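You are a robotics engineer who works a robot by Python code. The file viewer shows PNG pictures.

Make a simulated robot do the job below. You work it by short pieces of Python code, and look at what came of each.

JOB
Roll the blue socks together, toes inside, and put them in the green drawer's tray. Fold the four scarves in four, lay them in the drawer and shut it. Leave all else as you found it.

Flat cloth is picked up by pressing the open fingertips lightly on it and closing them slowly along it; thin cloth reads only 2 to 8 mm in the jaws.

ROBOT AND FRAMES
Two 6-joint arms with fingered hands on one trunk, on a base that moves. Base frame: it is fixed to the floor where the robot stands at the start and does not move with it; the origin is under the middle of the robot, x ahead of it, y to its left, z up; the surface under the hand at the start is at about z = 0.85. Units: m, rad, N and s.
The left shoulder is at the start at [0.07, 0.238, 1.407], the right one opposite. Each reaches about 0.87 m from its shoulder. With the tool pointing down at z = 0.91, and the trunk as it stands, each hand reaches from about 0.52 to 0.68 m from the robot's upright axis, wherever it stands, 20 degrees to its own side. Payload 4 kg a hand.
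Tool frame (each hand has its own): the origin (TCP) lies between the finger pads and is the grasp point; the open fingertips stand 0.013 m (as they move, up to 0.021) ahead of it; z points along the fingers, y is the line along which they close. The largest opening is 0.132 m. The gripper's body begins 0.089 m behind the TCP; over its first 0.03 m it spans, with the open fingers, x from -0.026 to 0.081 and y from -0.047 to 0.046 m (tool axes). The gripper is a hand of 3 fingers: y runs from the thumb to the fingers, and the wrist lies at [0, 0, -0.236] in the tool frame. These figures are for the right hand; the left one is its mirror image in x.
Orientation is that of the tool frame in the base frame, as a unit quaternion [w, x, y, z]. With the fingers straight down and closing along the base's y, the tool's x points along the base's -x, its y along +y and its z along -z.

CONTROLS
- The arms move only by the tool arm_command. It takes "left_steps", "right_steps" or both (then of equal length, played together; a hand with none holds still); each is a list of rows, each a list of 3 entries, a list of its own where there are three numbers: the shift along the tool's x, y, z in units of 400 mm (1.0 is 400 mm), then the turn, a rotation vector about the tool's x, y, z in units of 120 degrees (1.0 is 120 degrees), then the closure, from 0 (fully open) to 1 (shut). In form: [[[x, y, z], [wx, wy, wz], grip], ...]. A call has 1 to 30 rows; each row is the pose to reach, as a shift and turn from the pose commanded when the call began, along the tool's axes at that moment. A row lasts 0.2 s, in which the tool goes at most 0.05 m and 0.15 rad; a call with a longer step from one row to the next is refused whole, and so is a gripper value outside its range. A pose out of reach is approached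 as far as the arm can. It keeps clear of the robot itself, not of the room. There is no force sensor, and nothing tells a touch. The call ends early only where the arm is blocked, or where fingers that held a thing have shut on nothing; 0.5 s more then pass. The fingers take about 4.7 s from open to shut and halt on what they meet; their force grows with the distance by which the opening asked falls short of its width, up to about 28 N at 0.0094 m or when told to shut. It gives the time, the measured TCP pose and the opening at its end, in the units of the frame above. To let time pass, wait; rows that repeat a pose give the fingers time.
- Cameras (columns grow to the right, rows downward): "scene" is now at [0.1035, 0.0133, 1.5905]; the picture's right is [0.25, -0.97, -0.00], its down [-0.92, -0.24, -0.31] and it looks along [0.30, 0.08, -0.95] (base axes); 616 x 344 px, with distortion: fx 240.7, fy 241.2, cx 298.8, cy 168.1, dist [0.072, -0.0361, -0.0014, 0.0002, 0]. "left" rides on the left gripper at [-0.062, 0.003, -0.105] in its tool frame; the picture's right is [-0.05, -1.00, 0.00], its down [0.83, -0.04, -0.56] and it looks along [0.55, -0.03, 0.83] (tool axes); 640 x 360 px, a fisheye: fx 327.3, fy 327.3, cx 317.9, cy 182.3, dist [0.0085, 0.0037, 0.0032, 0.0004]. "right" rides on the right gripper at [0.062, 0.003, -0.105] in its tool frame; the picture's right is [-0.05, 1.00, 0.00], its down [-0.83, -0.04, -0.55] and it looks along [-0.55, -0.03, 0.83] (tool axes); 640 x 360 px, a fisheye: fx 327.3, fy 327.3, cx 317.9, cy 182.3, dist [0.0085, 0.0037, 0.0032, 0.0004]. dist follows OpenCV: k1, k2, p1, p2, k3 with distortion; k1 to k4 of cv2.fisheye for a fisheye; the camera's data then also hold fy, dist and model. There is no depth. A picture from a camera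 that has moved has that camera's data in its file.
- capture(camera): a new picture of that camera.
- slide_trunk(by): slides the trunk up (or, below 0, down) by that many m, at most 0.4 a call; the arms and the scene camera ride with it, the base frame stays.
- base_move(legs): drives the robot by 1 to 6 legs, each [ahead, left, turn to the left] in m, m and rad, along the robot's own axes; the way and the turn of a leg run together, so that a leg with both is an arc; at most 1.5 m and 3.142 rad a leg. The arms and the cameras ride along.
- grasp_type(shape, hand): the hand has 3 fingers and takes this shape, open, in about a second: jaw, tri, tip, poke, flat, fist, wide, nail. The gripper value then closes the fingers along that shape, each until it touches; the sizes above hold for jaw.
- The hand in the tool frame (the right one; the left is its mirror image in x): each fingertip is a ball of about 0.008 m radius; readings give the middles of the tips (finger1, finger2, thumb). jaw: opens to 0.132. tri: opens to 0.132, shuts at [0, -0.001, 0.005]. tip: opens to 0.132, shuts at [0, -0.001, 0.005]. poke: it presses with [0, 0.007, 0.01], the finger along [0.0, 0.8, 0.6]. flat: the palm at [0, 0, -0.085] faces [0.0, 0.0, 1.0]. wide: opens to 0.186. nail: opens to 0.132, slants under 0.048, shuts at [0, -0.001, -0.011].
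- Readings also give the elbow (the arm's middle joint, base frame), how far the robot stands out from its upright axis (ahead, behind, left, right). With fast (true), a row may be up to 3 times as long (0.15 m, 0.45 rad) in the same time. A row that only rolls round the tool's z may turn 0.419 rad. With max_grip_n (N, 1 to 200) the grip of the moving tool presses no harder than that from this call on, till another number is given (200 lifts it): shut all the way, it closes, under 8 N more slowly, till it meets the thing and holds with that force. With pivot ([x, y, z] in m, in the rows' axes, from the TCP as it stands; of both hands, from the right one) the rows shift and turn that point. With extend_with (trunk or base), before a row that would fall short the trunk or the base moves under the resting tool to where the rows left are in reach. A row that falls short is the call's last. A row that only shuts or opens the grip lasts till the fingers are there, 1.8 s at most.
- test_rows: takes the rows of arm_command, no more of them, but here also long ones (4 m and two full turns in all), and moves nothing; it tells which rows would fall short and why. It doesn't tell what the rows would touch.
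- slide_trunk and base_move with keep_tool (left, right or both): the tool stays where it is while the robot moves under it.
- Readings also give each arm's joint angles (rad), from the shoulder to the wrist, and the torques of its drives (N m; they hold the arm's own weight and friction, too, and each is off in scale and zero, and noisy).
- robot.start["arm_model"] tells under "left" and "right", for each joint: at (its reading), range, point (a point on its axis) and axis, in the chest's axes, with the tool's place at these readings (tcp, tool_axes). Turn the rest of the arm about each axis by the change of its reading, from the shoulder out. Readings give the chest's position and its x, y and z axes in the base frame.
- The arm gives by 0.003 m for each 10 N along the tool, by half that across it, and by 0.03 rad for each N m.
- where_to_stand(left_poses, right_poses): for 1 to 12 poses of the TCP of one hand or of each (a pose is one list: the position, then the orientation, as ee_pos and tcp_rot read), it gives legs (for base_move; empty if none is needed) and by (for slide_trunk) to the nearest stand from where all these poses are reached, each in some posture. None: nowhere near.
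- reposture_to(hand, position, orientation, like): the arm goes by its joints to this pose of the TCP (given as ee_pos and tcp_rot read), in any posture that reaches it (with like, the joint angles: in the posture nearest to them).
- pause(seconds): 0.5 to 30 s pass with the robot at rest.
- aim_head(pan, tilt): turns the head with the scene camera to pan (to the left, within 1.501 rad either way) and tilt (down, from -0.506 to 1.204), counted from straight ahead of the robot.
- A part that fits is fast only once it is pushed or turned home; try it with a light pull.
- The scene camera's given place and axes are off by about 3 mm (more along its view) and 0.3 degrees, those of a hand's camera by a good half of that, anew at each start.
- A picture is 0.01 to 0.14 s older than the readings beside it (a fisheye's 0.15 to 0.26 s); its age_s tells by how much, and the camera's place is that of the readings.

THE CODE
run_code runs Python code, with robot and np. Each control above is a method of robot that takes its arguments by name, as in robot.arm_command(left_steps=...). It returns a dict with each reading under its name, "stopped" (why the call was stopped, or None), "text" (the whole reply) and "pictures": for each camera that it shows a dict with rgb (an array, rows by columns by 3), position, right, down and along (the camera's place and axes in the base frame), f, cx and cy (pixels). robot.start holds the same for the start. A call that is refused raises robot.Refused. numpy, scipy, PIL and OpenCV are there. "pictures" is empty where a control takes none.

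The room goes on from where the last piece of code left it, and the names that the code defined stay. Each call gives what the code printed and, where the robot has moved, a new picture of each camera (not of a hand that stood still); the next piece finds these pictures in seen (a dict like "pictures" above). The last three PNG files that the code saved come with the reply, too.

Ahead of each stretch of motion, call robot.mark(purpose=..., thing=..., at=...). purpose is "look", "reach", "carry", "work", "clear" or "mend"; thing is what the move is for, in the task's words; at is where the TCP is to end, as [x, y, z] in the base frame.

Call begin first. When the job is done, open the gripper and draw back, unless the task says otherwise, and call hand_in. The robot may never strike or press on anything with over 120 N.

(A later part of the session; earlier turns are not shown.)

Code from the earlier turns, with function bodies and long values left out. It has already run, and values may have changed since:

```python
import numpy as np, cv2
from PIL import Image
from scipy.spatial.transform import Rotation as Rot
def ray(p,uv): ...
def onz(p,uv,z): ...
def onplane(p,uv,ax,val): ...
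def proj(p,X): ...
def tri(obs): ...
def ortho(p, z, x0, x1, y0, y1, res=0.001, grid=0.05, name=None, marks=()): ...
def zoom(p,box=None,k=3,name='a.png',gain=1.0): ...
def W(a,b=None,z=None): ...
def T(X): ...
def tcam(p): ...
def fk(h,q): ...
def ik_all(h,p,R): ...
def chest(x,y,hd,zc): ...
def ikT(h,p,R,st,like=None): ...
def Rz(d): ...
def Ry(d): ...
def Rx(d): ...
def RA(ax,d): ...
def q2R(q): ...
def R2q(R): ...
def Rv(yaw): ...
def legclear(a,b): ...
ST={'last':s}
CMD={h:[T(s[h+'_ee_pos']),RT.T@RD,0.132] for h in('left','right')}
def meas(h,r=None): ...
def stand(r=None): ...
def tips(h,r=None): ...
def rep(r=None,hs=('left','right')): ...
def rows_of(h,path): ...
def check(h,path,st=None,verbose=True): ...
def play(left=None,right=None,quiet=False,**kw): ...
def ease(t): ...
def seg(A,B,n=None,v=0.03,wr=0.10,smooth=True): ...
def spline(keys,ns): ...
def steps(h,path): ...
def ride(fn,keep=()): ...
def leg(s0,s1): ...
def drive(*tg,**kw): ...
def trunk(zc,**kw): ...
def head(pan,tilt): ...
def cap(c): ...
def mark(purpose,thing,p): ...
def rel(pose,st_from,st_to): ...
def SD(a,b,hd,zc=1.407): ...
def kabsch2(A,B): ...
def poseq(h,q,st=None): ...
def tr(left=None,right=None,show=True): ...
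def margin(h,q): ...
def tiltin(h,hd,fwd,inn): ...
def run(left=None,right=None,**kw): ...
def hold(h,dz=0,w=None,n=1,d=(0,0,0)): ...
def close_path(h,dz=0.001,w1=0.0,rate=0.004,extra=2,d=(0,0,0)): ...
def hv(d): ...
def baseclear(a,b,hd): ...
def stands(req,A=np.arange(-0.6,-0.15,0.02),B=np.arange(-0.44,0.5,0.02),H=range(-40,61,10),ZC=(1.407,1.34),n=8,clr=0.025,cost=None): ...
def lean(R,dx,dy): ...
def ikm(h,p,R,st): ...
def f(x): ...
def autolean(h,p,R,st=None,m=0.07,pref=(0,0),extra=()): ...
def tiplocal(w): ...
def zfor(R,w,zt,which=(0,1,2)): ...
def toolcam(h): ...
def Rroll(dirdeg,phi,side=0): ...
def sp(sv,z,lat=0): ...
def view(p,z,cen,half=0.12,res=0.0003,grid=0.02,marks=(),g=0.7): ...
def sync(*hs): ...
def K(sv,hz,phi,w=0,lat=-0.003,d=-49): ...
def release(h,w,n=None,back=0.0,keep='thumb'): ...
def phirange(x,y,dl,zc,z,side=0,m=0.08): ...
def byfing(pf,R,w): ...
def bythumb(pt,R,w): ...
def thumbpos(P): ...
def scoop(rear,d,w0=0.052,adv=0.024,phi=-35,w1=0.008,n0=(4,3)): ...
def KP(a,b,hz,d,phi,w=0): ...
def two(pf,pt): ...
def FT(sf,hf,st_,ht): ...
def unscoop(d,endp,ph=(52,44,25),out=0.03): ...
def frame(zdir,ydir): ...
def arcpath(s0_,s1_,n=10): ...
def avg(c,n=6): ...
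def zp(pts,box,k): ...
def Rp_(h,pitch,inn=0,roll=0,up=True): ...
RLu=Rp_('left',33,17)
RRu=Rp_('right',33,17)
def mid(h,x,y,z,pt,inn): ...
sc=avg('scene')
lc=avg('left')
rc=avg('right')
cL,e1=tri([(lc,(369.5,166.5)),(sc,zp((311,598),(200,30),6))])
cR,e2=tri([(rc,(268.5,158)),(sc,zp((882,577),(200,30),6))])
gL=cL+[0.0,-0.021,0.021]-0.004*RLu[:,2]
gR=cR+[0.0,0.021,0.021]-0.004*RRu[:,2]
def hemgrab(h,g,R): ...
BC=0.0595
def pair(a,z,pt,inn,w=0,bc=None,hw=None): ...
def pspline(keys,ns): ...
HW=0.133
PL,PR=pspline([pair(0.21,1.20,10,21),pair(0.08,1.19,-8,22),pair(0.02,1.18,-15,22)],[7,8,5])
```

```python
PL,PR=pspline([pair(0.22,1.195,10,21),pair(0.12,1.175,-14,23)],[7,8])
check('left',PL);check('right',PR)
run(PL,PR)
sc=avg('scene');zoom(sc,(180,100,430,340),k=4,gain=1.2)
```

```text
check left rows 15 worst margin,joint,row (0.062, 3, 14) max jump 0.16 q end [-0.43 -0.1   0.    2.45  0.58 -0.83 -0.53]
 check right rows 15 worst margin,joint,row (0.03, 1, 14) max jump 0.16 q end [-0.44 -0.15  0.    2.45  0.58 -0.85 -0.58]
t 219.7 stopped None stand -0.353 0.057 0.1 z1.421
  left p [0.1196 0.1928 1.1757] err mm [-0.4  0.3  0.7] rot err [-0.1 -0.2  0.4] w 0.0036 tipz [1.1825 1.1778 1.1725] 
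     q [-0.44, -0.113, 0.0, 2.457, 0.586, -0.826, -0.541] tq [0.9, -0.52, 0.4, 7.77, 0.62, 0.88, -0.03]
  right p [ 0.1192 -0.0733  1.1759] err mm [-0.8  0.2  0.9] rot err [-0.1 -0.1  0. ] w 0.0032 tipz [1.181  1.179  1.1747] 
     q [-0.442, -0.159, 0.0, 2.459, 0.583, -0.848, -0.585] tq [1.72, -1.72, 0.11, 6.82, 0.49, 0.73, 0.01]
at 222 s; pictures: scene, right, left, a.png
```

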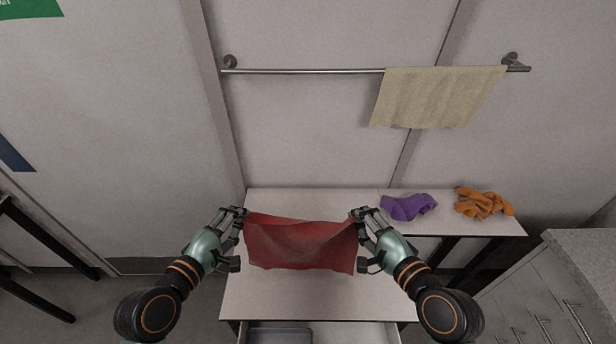

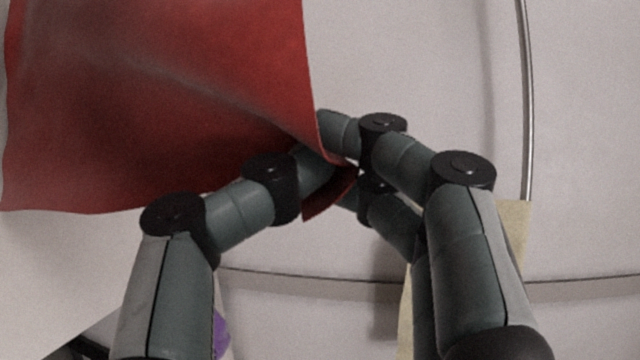

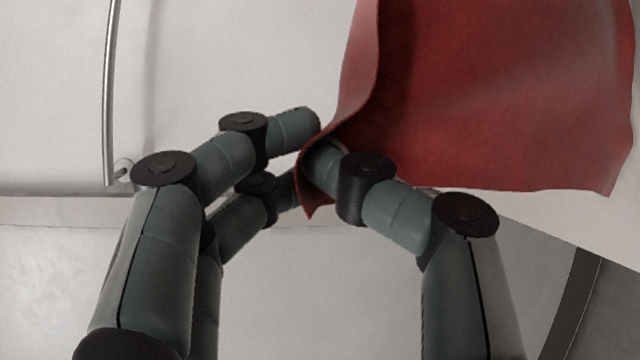

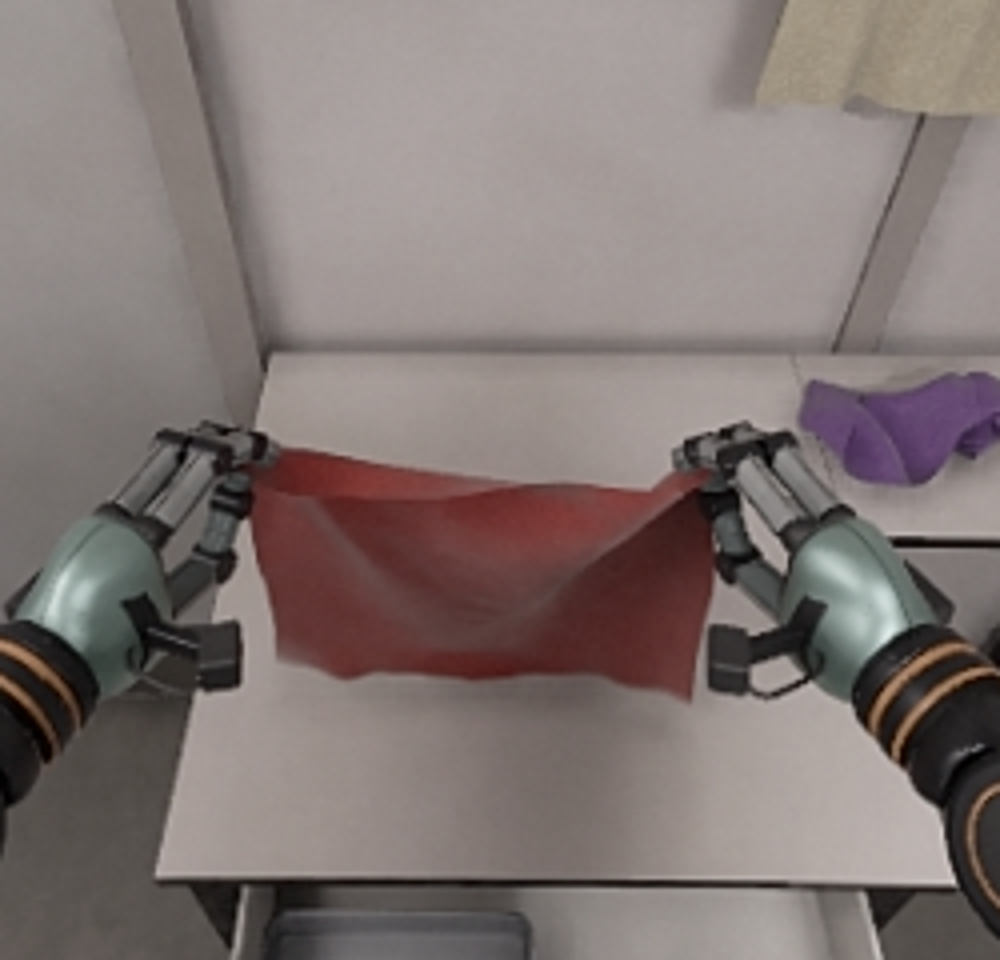

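```python
lc=avg('left');rc=avg('right')
print(tri([(lc,(611,196)),(sc,zp((277,657),(180,100),4))]));print(tri([(rc,(1,210)),(sc,zp((692,701),(180,100),4))]))
print('flaps',onplane(lc,[[310,219]],1,BC+HW+0.015),onplane(rc,[[303,222]],1,BC-HW-0.015))
```

```text
(array([0.1415, 0.2171, 0.8861]), [array([-0.3, -0.3]), array([-0.1,  0.1])])
(array([ 0.1156, -0.1094,  0.8724]), [array([-0.7,  2. ]), array([-0.6, -0.4])])
flaps [[0.0992 0.2075 1.1837]] [[ 0.0952 -0.0885  1.177 ]]
at 222 s; pictures: none, as the robot has not moved
```

```python
HW=0.139
PL,PR=pspline([pair(0.145,1.148,-18,22),pair(0.30,1.02,-36,16),pair(0.40,0.945,-45,12)],[3,10,8])
check('left',PL);check('right',PR)
mark('work','the red scarf (lay out and fold)',(0.16,BC+HW,0.875))
run(PL,PR)
sc=avg('scene');lc=avg('left');rc=avg('right')
def big(p,z=0.852,box=(0.0,0.5,-0.3,0.3),res=0.0006,g=0.8,marks=(),grid=0.05):
    return (255*(ortho(p,z,*box,res=res,marks=marks,grid=grid)/255.)**g).astype(np.uint8)
Image.fromarray(big(sc)).save('a.png')
```

```text
check left rows 21 worst margin,joint,row (0.093, 3, 0) max jump 0.14 q end [ 0.63 -0.09  0.    0.81  0.2  -0.67 -0.18]
 check right rows 21 worst margin,joint,row (0.081, 1, 0) max jump 0.14 q end [ 0.62 -0.09  0.    0.81  0.19 -0.66 -0.17]
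t 226.5 stopped None stand -0.350 0.057 0.1 z1.421
  left p [0.3999 0.1986 0.9456] err mm [-0.1  0.1  0.6] rot err [ 0.1 -0.1  0. ] w 0.0036 tipz [0.9493 0.9433 0.9434] 
     q [0.595, -0.089, 0.0, 0.871, 0.19, -0.689, -0.168] tq [11.29, -1.53, 0.61, 8.09, 0.1, 0.71, 0.03]
  right p [ 0.3997 -0.0795  0.9458] err mm [-0.3 -0.   0.8] rot err [ 0.   0.1 -0.1] w 0.0029 tipz [0.949  0.9455 0.9452] 
     q [0.595, -0.094, 0.0, 0.873, 0.185, -0.689, -0.159] tq [15.11, -0.98, 0.12, 7.01, 0.24, 0.63, -0.02]
at 227 s; pictures: scene, right, left, a.png
```

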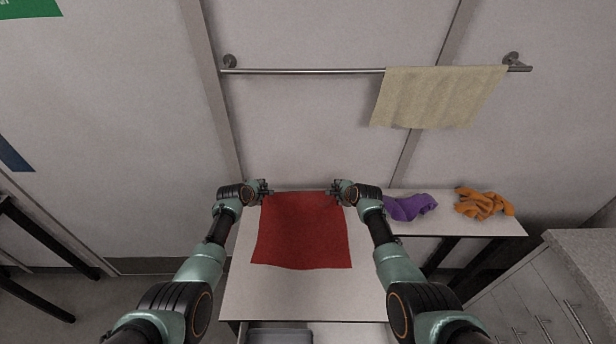

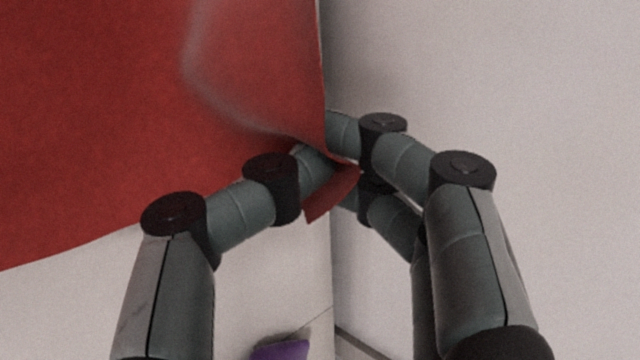

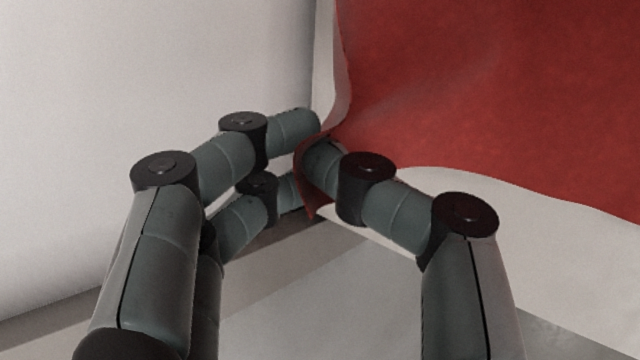

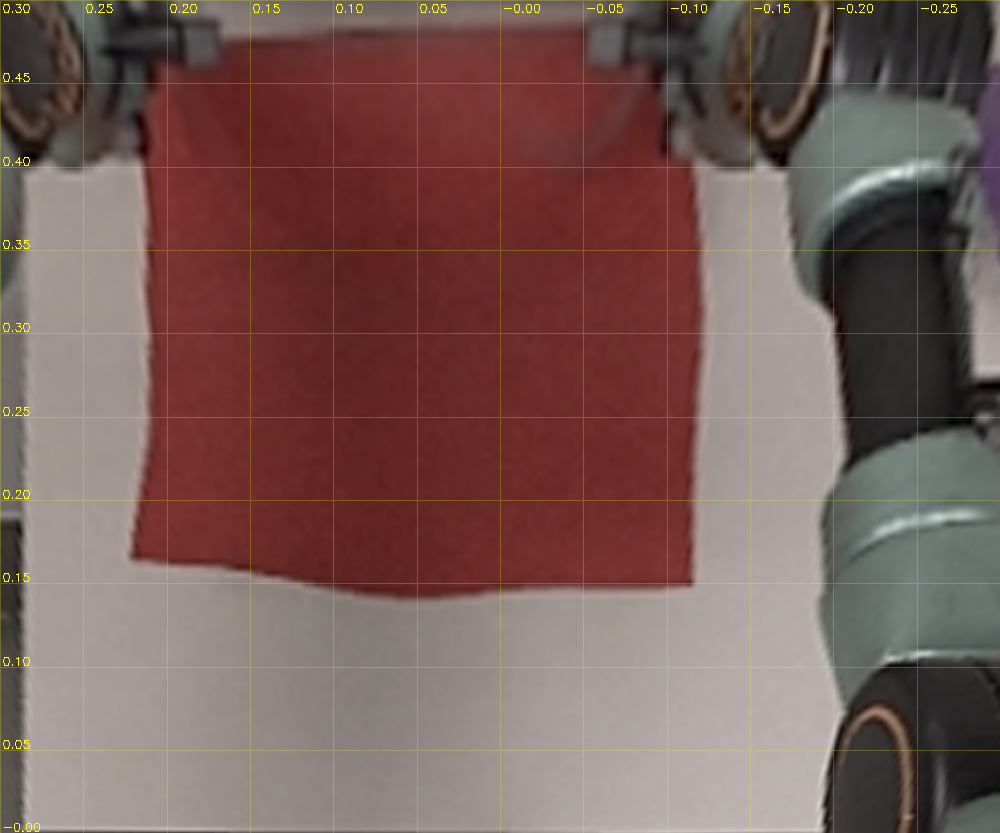

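```python
def foldpath(cl,cr,L=0.143,ins=0.021,flap=0.022,zend=0.871,ptend=-52,inn=16):
    tl=np.array([cl[0]+flap,cl[1]-ins,zend]);tr_=np.array([cr[0]+flap,cr[1]+ins,zend]);keys=[]
    p0l,p0r=CMD['left'][0],CMD['right'][0]
    for f,(da,z),pt in zip((0.4,0.75,0.95,1.0),((L+0.008,0.852+L*0.92),(L*0.52,0.852+L*0.8),(L*0.17,0.852+L*0.45),(0,zend)),(-42,-44,-48,ptend)):
        keys.append(((np.array([tl[0]+da,p0l[1]+(tl[1]-p0l[1])*f,z]),Rp_('left',pt,inn),0),(np.array([tr_[0]+da,p0r[1]+(tr_[1]-p0r[1])*f,z]),Rp_('right',pt,inn),0)))
    return pspline(keys,[4,4,4,4])
sync()
PL,PR=foldpath((0.163,0.221),(0.148,-0.115),ins=0.022)
check('left',PL);check('right',PR)
run(PL,PR)
sc=avg('scene');lc=avg('left');rc=avg('right')
Image.fromarray(big(sc)).save('a.png')
```

```text
check left rows 16 worst margin,joint,row (0.142, 1, 9) max jump 0.14 q end [-0.06 -0.09  0.    1.56  0.28 -0.88 -0.24]
 check right rows 16 worst margin,joint,row (0.173, 1, 7) max jump 0.16 q end [-0.11 -0.07  0.    1.61  0.3  -0.88 -0.24]
t 230.3 stopped None stand -0.352 0.057 0.1 z1.421
  left p [0.1842 0.1975 0.8717] err mm [-0.8 -1.5  0.7] rot err [-0.4  0.1  0.1] w 0.0036 tipz [0.8754 0.8679 0.8699] 
     q [-0.058, -0.089, 0.0, 1.569, 0.281, -0.883, -0.239] tq [4.87, 1.4, 0.61, 7.98, -1.16, 0.84, 0.03]
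  right p [ 0.1693 -0.0923  0.8706] err mm [-0.7  0.7 -0.4] rot err [ 0.2 -0.1 -0.2] w 0.001 tipz [0.8741 0.8676 0.8701] 
     q [-0.108, -0.068, 0.0, 1.616, 0.3, -0.876, -0.239] tq [6.56, 1.61, 0.04, 6.78, -0.59, 0.68, 0.03]
at 238 s; pictures: scene, right, left, a.png
```

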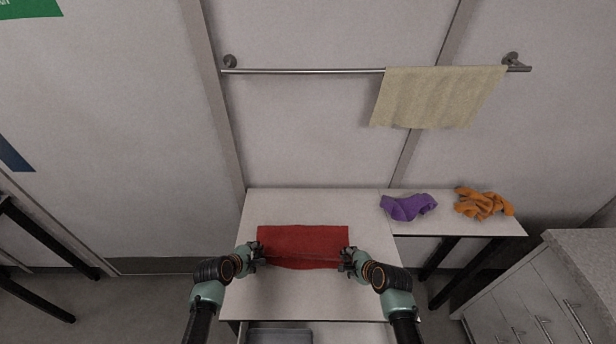

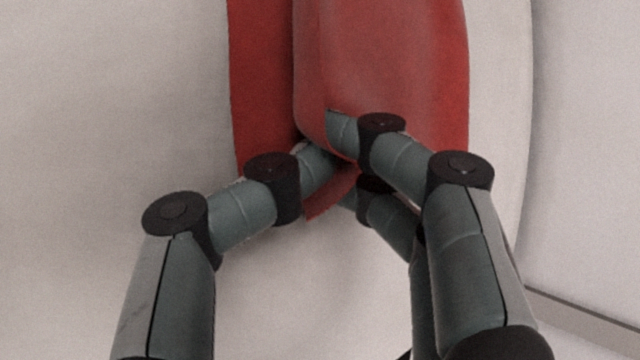

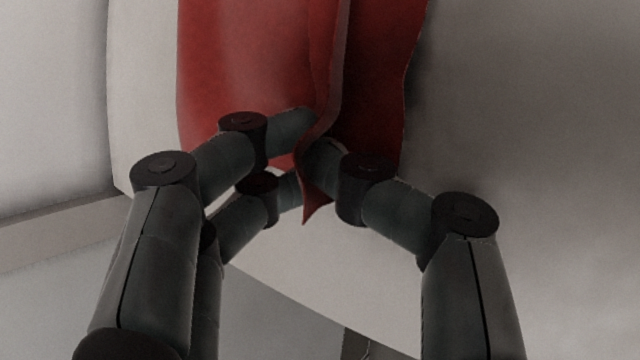

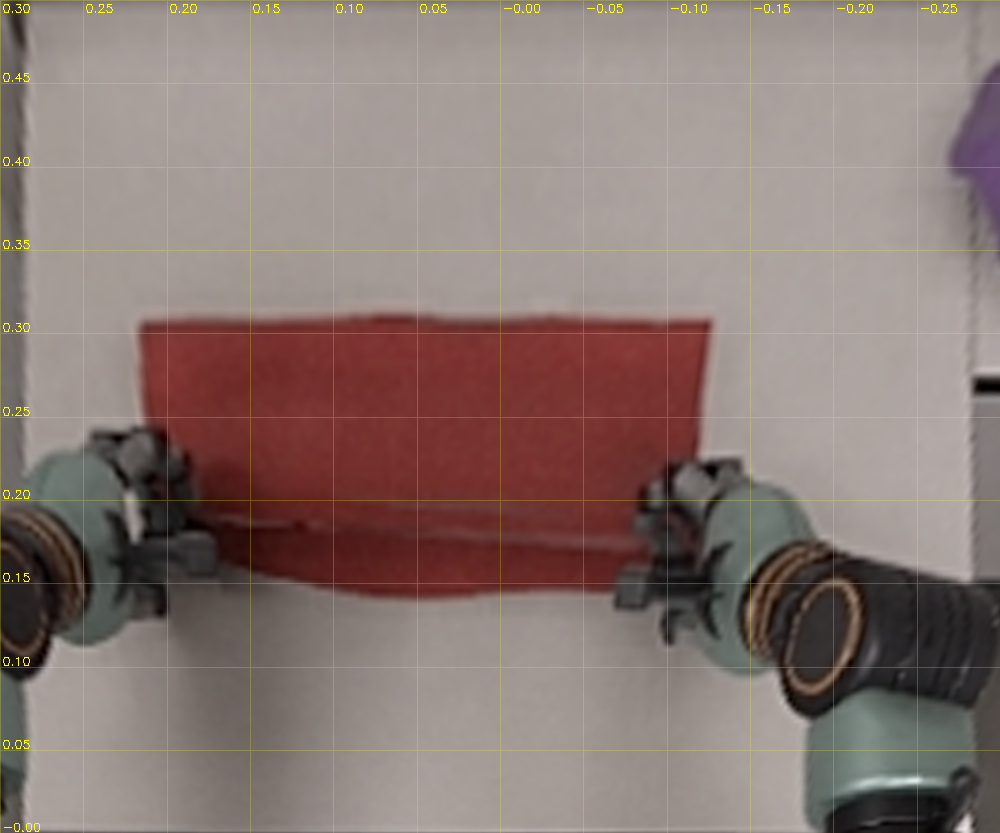

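```python
zoom(rc,(200,0,480,240),k=4,gain=1.5);zoom(lc,(170,0,450,240),k=4,gain=1.9,name='b.png');zoom(sc,(235,215,375,285),k=10,gain=1.3,name='c.png')
```

```text
at 238 s; pictures: a.png, b.png, c.png
```

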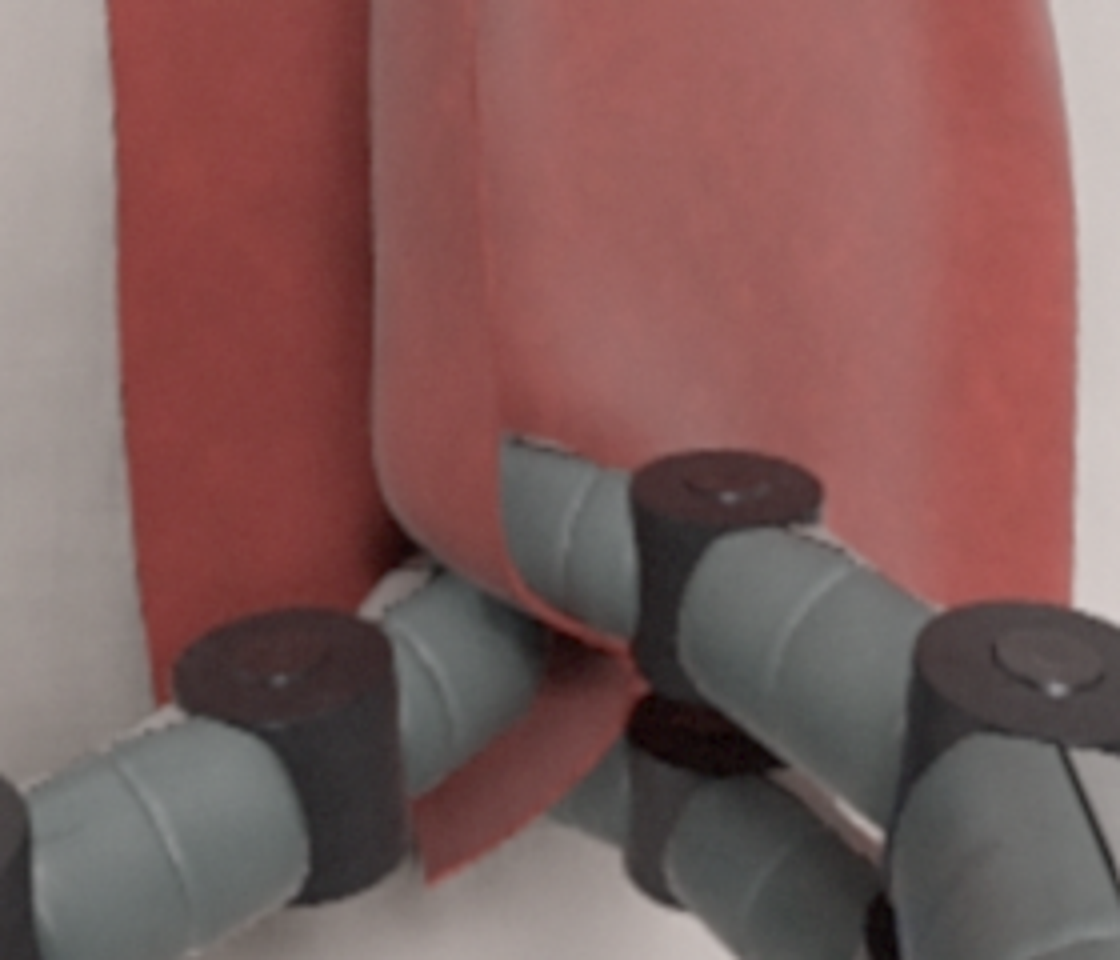

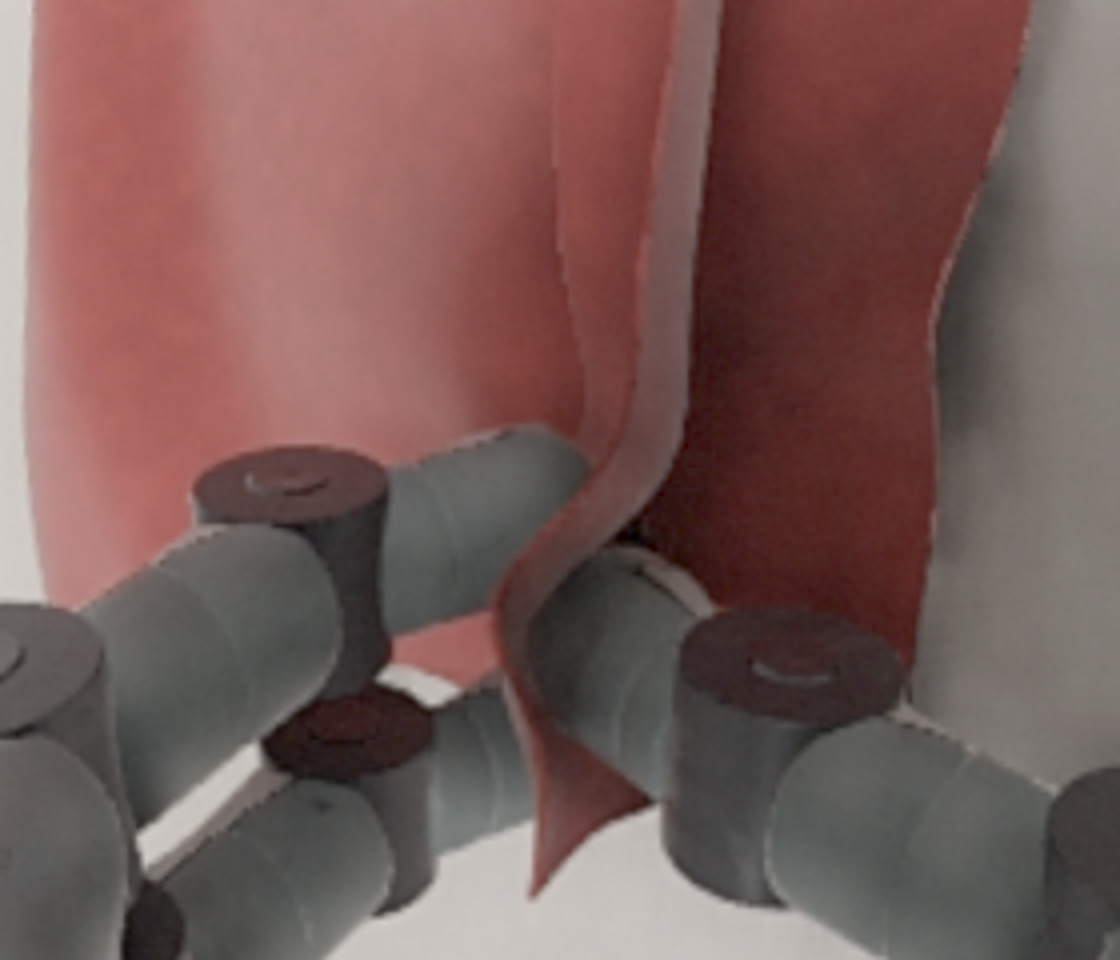

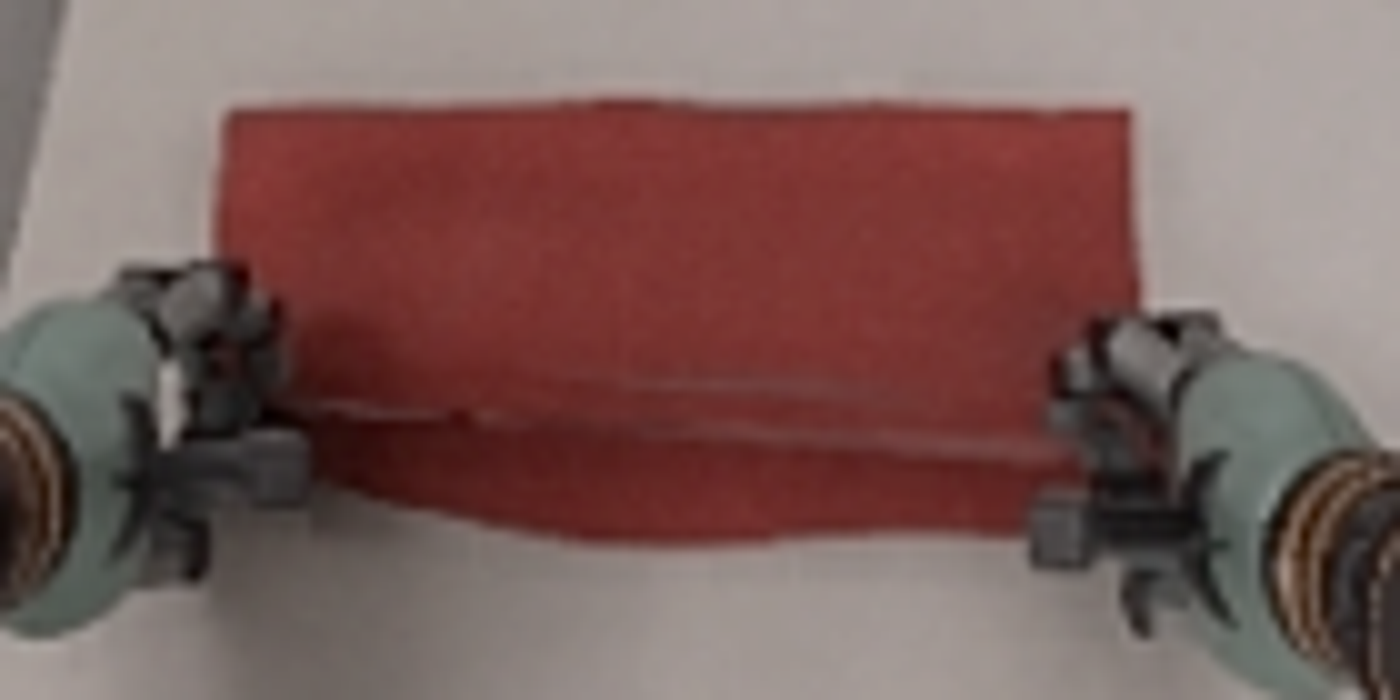

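```python
def letgo(h,dirv=(-1,0,0),w=0.022,out=0.04,up=0.06,pre=None,wend=0.04):
    P=[]
    cur=pre if pre is not None else CMD[h]
    if pre is not None: P+=seg(CMD[h],pre,n=3)
    t0_=thumbpos(cur);R=cur[1];dirv=np.array(dirv,float)
    P+=spline([cur,bythumb(t0_,R,0.012),bythumb(t0_+0.006*dirv,R,w),bythumb(t0_+out*dirv+[0,0,.002],R,w+0.008),bythumb(t0_+(out+0.015)*dirv+[0,0,up],R,wend)],[3,2,4,4])
    return P
pl=CMD['left'][0]+[-0.007,-0.005,0.002];pr=CMD['right'][0]+[-0.006,0.005,0.002]
PL=letgo('left',pre=(pl,Rp_('left',-45,16),0));PR=letgo('right',pre=(pr,Rp_('right',-45,16),0))
check('left',PL);check('right',PR)
mark('clear','the red scarf',PL[-1][0])
run(PL,PR)
sc=avg('scene');lc=avg('left');rc=avg('right')
Image.fromarray(big(sc)).save('a.png')
```

```text
check left rows 16 worst margin,joint,row (0.027, 1, 15) max jump 0.07 q end [-0.28 -0.15  0.    1.94  0.25 -0.93 -0.29]
 check right rows 16 worst margin,joint,row (0.089, 1, 15) max jump 0.07 q end [-0.33 -0.12  0.    1.98  0.28 -0.92 -0.29]
t 242.2 stopped None stand -0.352 0.057 0.1 z1.421
  left p [0.1354 0.1943 0.9459] err mm [-0.3  0.3  0.2] rot err [-0.   0.3  0. ] w 0.0398 tipz [0.9651 0.9596 0.9223] 
     q [-0.288, -0.154, 0.0, 1.953, 0.257, -0.932, -0.293] tq [2.67, -1.4, 0.28, 7.79, 0.47, 0.75, 0.0]
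  right p [ 0.1215 -0.0891  0.9454] err mm [-0.2 -1.1 -0.3] rot err [ 0.1 -0.   0.2] w 0.037 tipz [0.9628 0.9584 0.9223] 
     q [-0.333, -0.117, 0.0, 1.99, 0.29, -0.918, -0.288] tq [3.62, -1.6, 0.08, 6.65, 0.44, 0.67, -0.05]
at 242 s; pictures: scene, right, left, a.png
```

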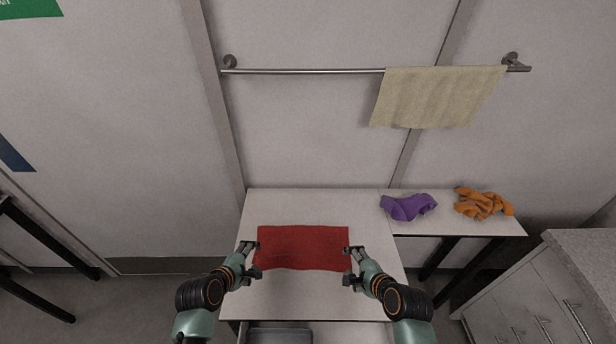

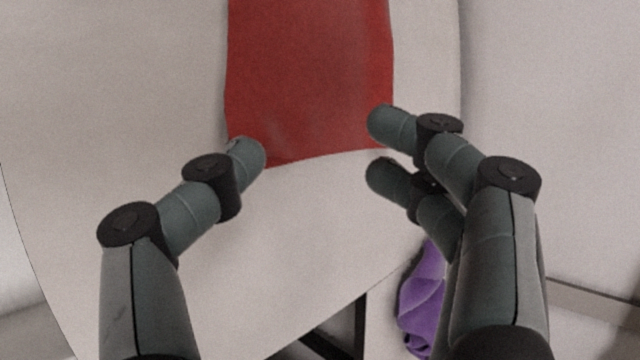

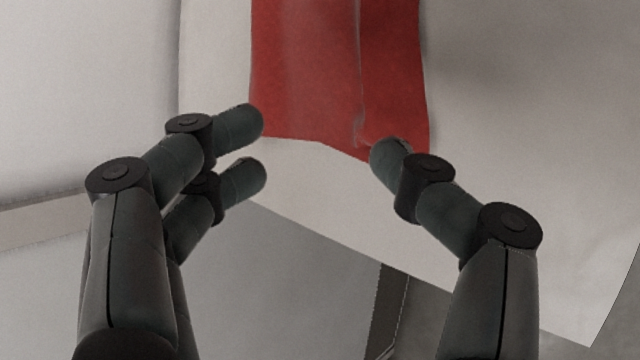

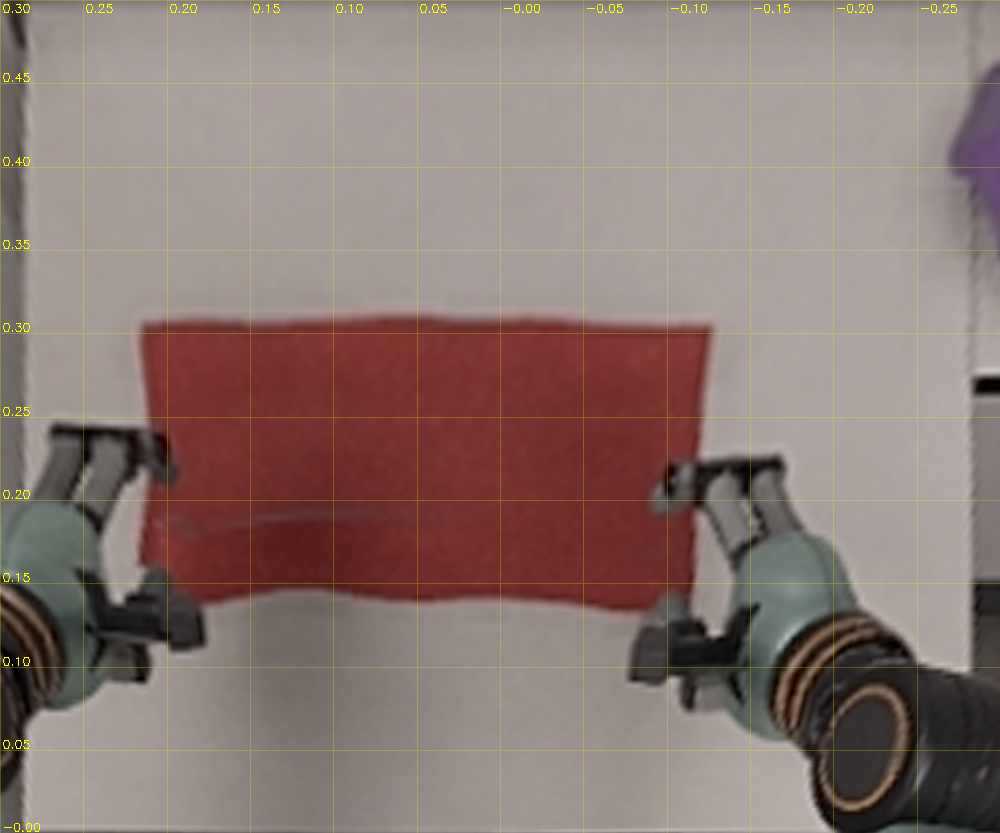

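```python
sync();st=stand();st1=SD(-0.35,-0.115,0,st[3])
cen=np.array([0.221,0.045,0.866]);cen2=np.array([0.142,0.075,0.866])
for y0 in(90,-90): print(y0,ikT('left',cen,Rv(y0),st1),ikT('left',cen+[0,0,.05],Rv(y0),st1)[1:],ikT('left',cen2,Rv(0),st1)[1:])
# second-fold poses, tested by model
for zc in(1.421,1.38,1.34):
    s2=SD(-0.33,0.075,0,zc)
    print(zc,[ (round(ikT('left',np.array([a,0.075+0.0635,z]),Rp_('left',pt,inn),s2)[1],2)) for a,z,pt,inn in((0.30,0.862,-84,16),(0.29,0.91,-80,18),(0.15,0.99,-55,28),(0.04,0.93,-50,32),(-0.01,0.875,-45,32))])
```

```text
90 (array([ 0.5527, -0.1444,  0.    ,  0.9014, -0.1232, -1.4615,  1.6606]), np.float64(0.17417325119056293), 1) (np.float64(0.13015456734588488), 1) (np.float64(0.10468413634580576), 1)
-90 (array([ 0.5527, -0.1444,  0.    ,  0.9014, -0.1235, -1.4615, -1.4809]), np.float64(0.17417325119056293), 1) (np.float64(0.13015456734588488), 1) (np.float64(0.10468413634580576), 1)
1.421 [-9, np.float64(0.1), np.float64(-0.25), np.float64(-0.15), np.float64(-0.06)]
1.38 [np.float64(0.18), np.float64(0.07), np.float64(-0.35), np.float64(-0.27), np.float64(-0.15)]
1.34 [np.float64(0.14), np.float64(0.04), np.float64(-0.46), np.float64(-0.43), np.float64(-0.28)]
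at 242 s; pictures: none, as the robot has not moved
```

```python
gl=rel((cen+[0,0,.06],Rv(90),0.128),st1,st)
PL=seg(CMD['left'],gl,n=17)
PR=seg(CMD['right'],(CMD['right'][0]+[0.04,-0.05,0.06],Rp_('right',-60,16),0.04),n=17)
check('left',PL);check('right',PR);print(steps('left',PL))
mark('reach','the red scarf (to turn it)',cen)
run(PL,PR,quiet=True)
drive((-0.35,-0.115,0))
sync('left')
PL=spline([CMD['left'],(cen+[0,0,.008],Rv(90),.128),(cen-[0,0,.001],Rv(90),.128)],[3,2])
run(PL,None)
```

```text
check left rows 17 worst margin,joint,row (-0.309, 1, 7) max jump 0.14 q end [ 0.53 -0.16  0.    1.13 -0.14 -1.67  1.64]
 check right rows 17 worst margin,joint,row (0.12, 1, 0) max jump 0.04 q end [-0.    0.11  0.    1.99  0.37 -1.46  0.01]
(np.float64(0.0065), np.float64(0.134))
TEST {'left hand would fall short': "row 2, 3, 4, 5, 6, 7, 8, 9, 10, 11, 12, 13, 14, 15, 16, 17 (row 2: the arm would meet the robot's body; short by 0.005 m and 0.105 rad; another posture of the arm reaches the last pose; with extend_with the robot looks for a place from which the rows are in reach)"} idx [ 0  1  2  3  4  5  6  7  8  9 10 11 12 13 14 15 16]
Traceback (most recent call last):
  File "code85", line 7, in <module>
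    run(PL,PR,quiet=True)
    ~~~^^^^^^^^^^^^^^^^^^
  File "code17", line 10, in run
    assert tr(left,right)
           ~~^^^^^^^^^^^^
AssertionError
at 242 s; pictures: scene
```

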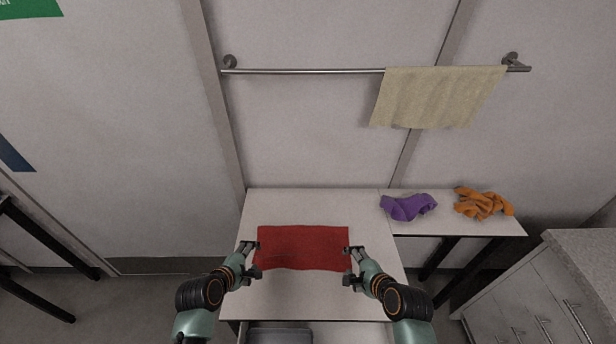

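```python
def jmove(h,goal,n=None,start=None,bump=0.0,like=None,vq=0.2,st=None):
    st=st or stand();A=start or CMD[h];qm=np.array(ST['last'][h+'_joint angles'])
    q0=ikT(h,A[0],A[1],st,like=qm)[0];q1,m,_=ikT(h,goal[0],goal[1],st,like=q0 if like is None else like)
    assert q1 is not None and m>-0.01,('goal',h,q1,m)
    def mk(n):
        P=[];e=[]
        for q,X in((q0,A),(q1,goal)):
            p,R,_=poseq(h,q,st);e.append((X[0]-p,Rot.from_matrix(X[1]@R.T).as_rotvec()))
        for i in range(1,n+1):
            t=i/n;u=0.5*(t+ease(t));p,R,_=poseq(h,q0+(q1-q0)*u,st)
            P.append((p+e[0][0]*(1-u)+e[1][0]*u+[0,0,bump*np.sin(np.pi*u)],Rot.from_rotvec(e[0][1]*(1-u)+e[1][1]*u).as_matrix()@R,A[2]+(goal[2]-A[2])*t))
        return P
    if n: return mk(n)
    n=max(2,int(np.ceil(abs(goal[2]-A[2])/0.0055)),int(np.ceil(np.abs(q1-q0).max()/vq)))
    while True:
        P=[A]+mk(n)
        if max(np.linalg.norm(P[i+1][0]-P[i][0]) for i in range(n))<0.038 and max(np.linalg.norm(Rot.from_matrix(P[i+1][1]@P[i][1].T).as_rotvec()) for i in range(n))<0.14: return P[1:]
        n+=1
def jboth(gl,gr,**kw):
    n=max(len(jmove('left',gl,**kw)),len(jmove('right',gr,**kw)))
    return jmove('left',gl,n=n,**kw),jmove('right',gr,n=n,**kw)
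def lowest(P): return round(min((p+tiplocal(w)@R.T)[:,2].min() for p,R,w in P)-0.008,3)
PL,PR=jboth(gl,(CMD['right'][0]+[0.04,-0.05,0.06],Rp_('right',-60,16),0.04))
check('left',PL);check('right',PR);print(steps('left',PL),lowest(PL))
assert lowest(PL)>0.885
run(PL,PR,quiet=True)
drive((-0.35,-0.115,0))
sync('left')
PL=spline([CMD['left'],(cen+[0,0,.008],Rv(90),.128),(cen-[0,0,.001],Rv(90),.128)],[3,2])
run(PL,None)
```

```text
check left rows 17 worst margin,joint,row (0.017, 1, 11) max jump 0.14 q end [ 0.53 -0.16  0.    1.13 -0.14 -1.67  1.64]
 check right rows 17 worst margin,joint,row (0.121, 1, 0) max jump 0.04 q end [-0.    0.11  0.    1.99  0.37 -1.46  0.01]
(np.float64(0.0101), np.float64(0.139)) 0.875
Traceback (most recent call last):
  File "code86", line 26, in <module>
    assert lowest(PL)>0.885
           ^^^^^^^^^^^^^^^^
AssertionError
at 242 s; pictures: none, as the robot has not moved
```

```python
PL=jmove('left',gl,n=17,bump=0.012);check('left',PL);print(lowest(PL))
run(PL,PR,quiet=True)
drive((-0.35,-0.115,0))
sync('left')
PL=spline([CMD['left'],(cen+[0,0,.008],Rv(90),.128),(cen-[0,0,.001],Rv(90),.128)],[3,2])
run(PL,None)
```

```text
check left rows 17 worst margin,joint,row (0.01, 1, 9) max jump 0.14 q end [ 0.53 -0.16  0.    1.13 -0.14 -1.67  1.64]
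0.887
t 248.2 stopped None stand -0.350 -0.115 -0.1 z1.421
  left p [0.2192 0.0434 0.9262] err mm [ 0.1 -0.7  1.1] rot err [ 0.3 -0.2 -0. ] w 0.1292 tipz [0.9213 0.9208 0.9217] 
     q [0.51, -0.166, 0.0, 1.164, -0.147, -1.674, 1.635] tq [10.83, -1.91, 0.66, 7.29, -0.1, 0.0, 0.0]
  right p [ 0.1613 -0.3123  1.0051] err mm [ 0.3 -0.2 -0.6] rot err [ 0.  -0.2 -0.2] w 0.037 tipz [1.0165 1.0108 0.9871] 
     q [-0.016, 0.106, 0.0, 2.009, 0.368, -1.454, 0.016] tq [7.01, 0.82, 0.31, 6.54, 0.3, 0.49, -0.03]
t 249.6 stopped None stand -0.350 -0.115 -0.1 z1.421
  left p [0.2212 0.0452 0.8652] err mm [0.2 0.2 0.2] rot err [-0.  -0.2 -0.2] w 0.1292 tipz [0.8603 0.8598 0.8607] 
     q [0.543, -0.145, 0.0, 0.923, -0.126, -1.464, 1.656] tq [10.84, -1.84, 0.48, 7.08, 0.01, 0.13, 0.02]
at 250 s; pictures: scene, right, left
```

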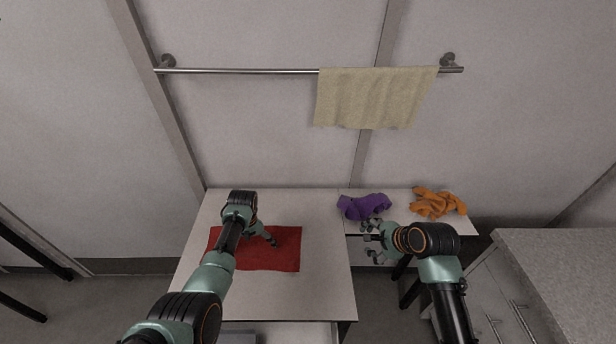

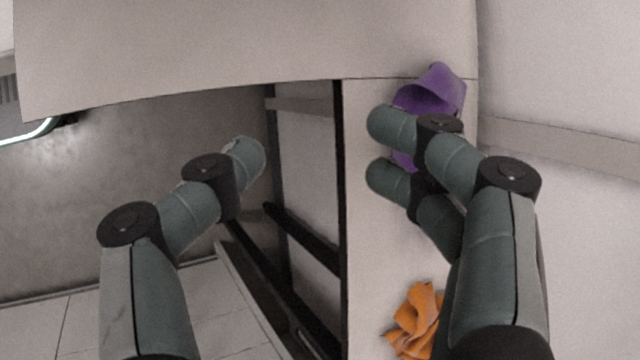

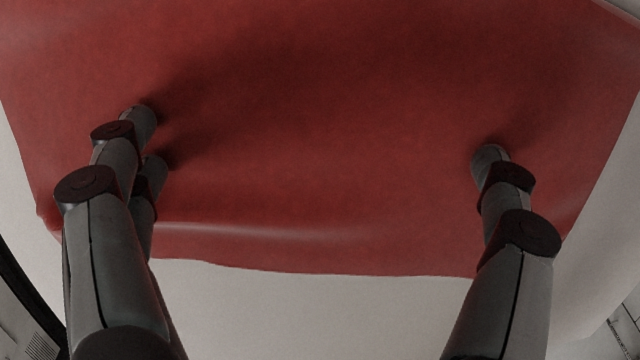

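```python
zp_=0.8625
def twist(c0,c1,y0,y1,u0,u1,n,w=0.128):
    return [(np.r_[(c0+(c1-c0)*u)[:2],zp_],Rv(y0+(y1-y0)*u),w) for u in np.linspace(u0,u1,n+1)[1:]]
PL=[(np.r_[cen[:2],zp_],Rv(90),.128)]*2+twist(cen,cen2,90,0,0,0.3,6)
mark('work','the red scarf (turn it a quarter)',cen2)
run(PL,None)
sc=avg('scene');Image.fromarray(big(sc,box=(-0.08,0.45,-0.2,0.3))).save('a.png')
```

```text
t 251.5 stopped None stand -0.351 -0.115 -0.1 z1.421
  left p [0.1973 0.0549 0.8634] err mm [0.  0.9 0.9] rot err [ 0.1 -0.1 -0.2] w 0.127 tipz [0.8582 0.8582 0.8587] 
     q [0.442, -0.136, 0.0, 1.077, -0.124, -1.517, 1.162] tq [8.24, -1.74, 0.5, 6.36, -0.16, -0.02, -0.08]
at 252 s; pictures: scene, left, a.png
```

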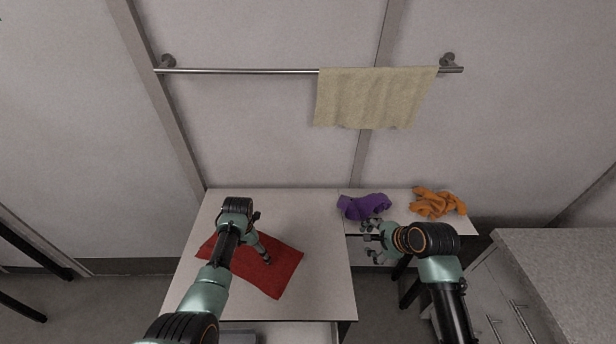

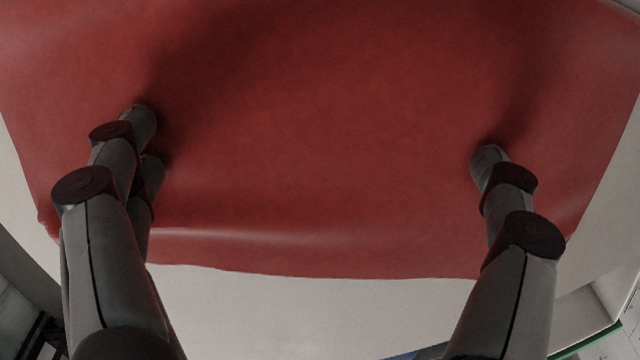

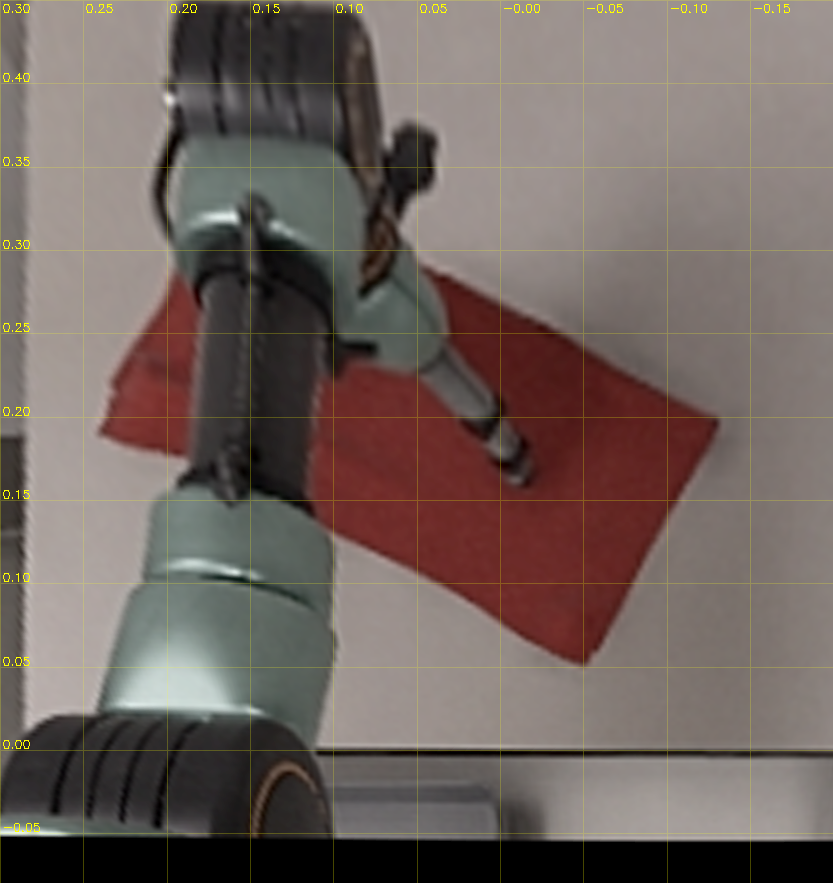

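```python
PL=twist(cen,cen2,90,0,0.3,1,12)
PL+=spline([PL[-1],(PL[-1][0]+[0,0,.02],Rv(0),.128),(PL[-1][0]+[0.02,0.02,.07],Rv(0),.11)],[2,3])
check('left',PL)
run(PL,None)
head(0.0,0.95)
sc=avg('scene');lc=avg('left');Image.fromarray(np.hstack([big(c_,box=(-0.08,0.4,-0.1,0.3)) for c_ in(sc,lc)])).save('a.png')
```

```text
check left rows 17 worst margin,joint,row (0.088, 1, 6) max jump 0.10 q end [ 0.32 -0.07  0.    1.48 -0.07 -1.8   0.01]
t 255.5 stopped None stand -0.350 -0.114 -0.1 z1.420
  left p [0.1621 0.0959 0.9331] err mm [0.1 0.9 0.6] rot err [ 0.  0. -0.] w 0.1121 tipz [0.9265 0.9268 0.9277] 
     q [0.311, -0.072, 0.0, 1.497, -0.072, -1.806, 0.007] tq [7.99, -0.26, 0.49, 7.52, 0.12, -0.01, -0.03]
at 257 s; pictures: scene, left, a.png
```

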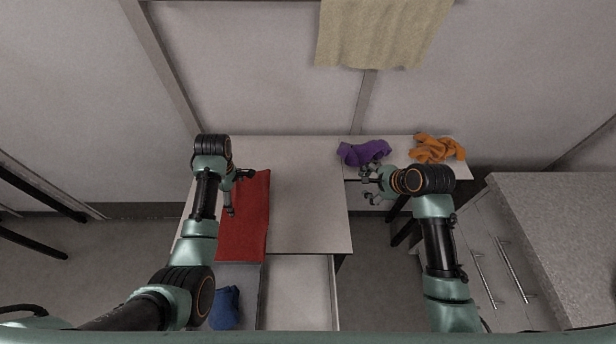

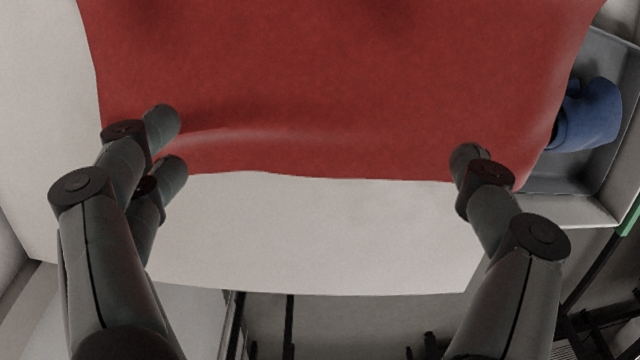

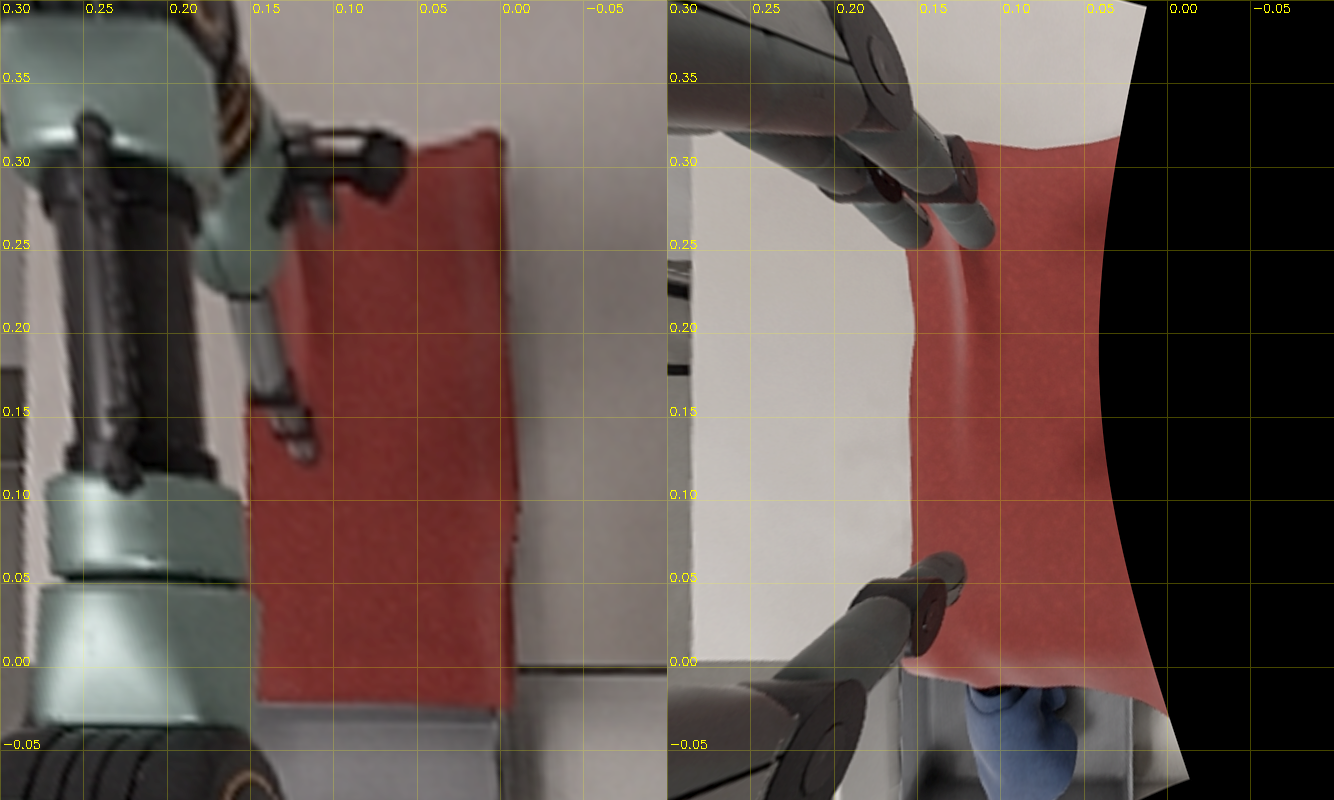

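```python
sync();st=stand();st1=SD(-0.335,0.076,0,1.38)
HW=0.062
gl,gr=pair(0.303,0.905,-84,17,w=0.03,bc=0.076)
gl=rel(gl,st1,st);gr=rel(gr,st1,st)
PL,PR=jboth(gl,gr)
check('left',PL);check('right',PR);print(lowest(PL),lowest(PR),tr(PL,PR))
```

```text
check left rows 15 worst margin,joint,row (0.173, 1, 14) max jump 0.06 q end [ 0.73 -0.19  0.    0.81  0.14 -1.41  0.09]
 check right rows 15 worst margin,joint,row (0.173, 1, 14) max jump 0.10 q end [ 0.73 -0.19  0.    0.81  0.14 -1.41  0.09]
0.915 0.925 True
at 257 s; pictures: scene
```

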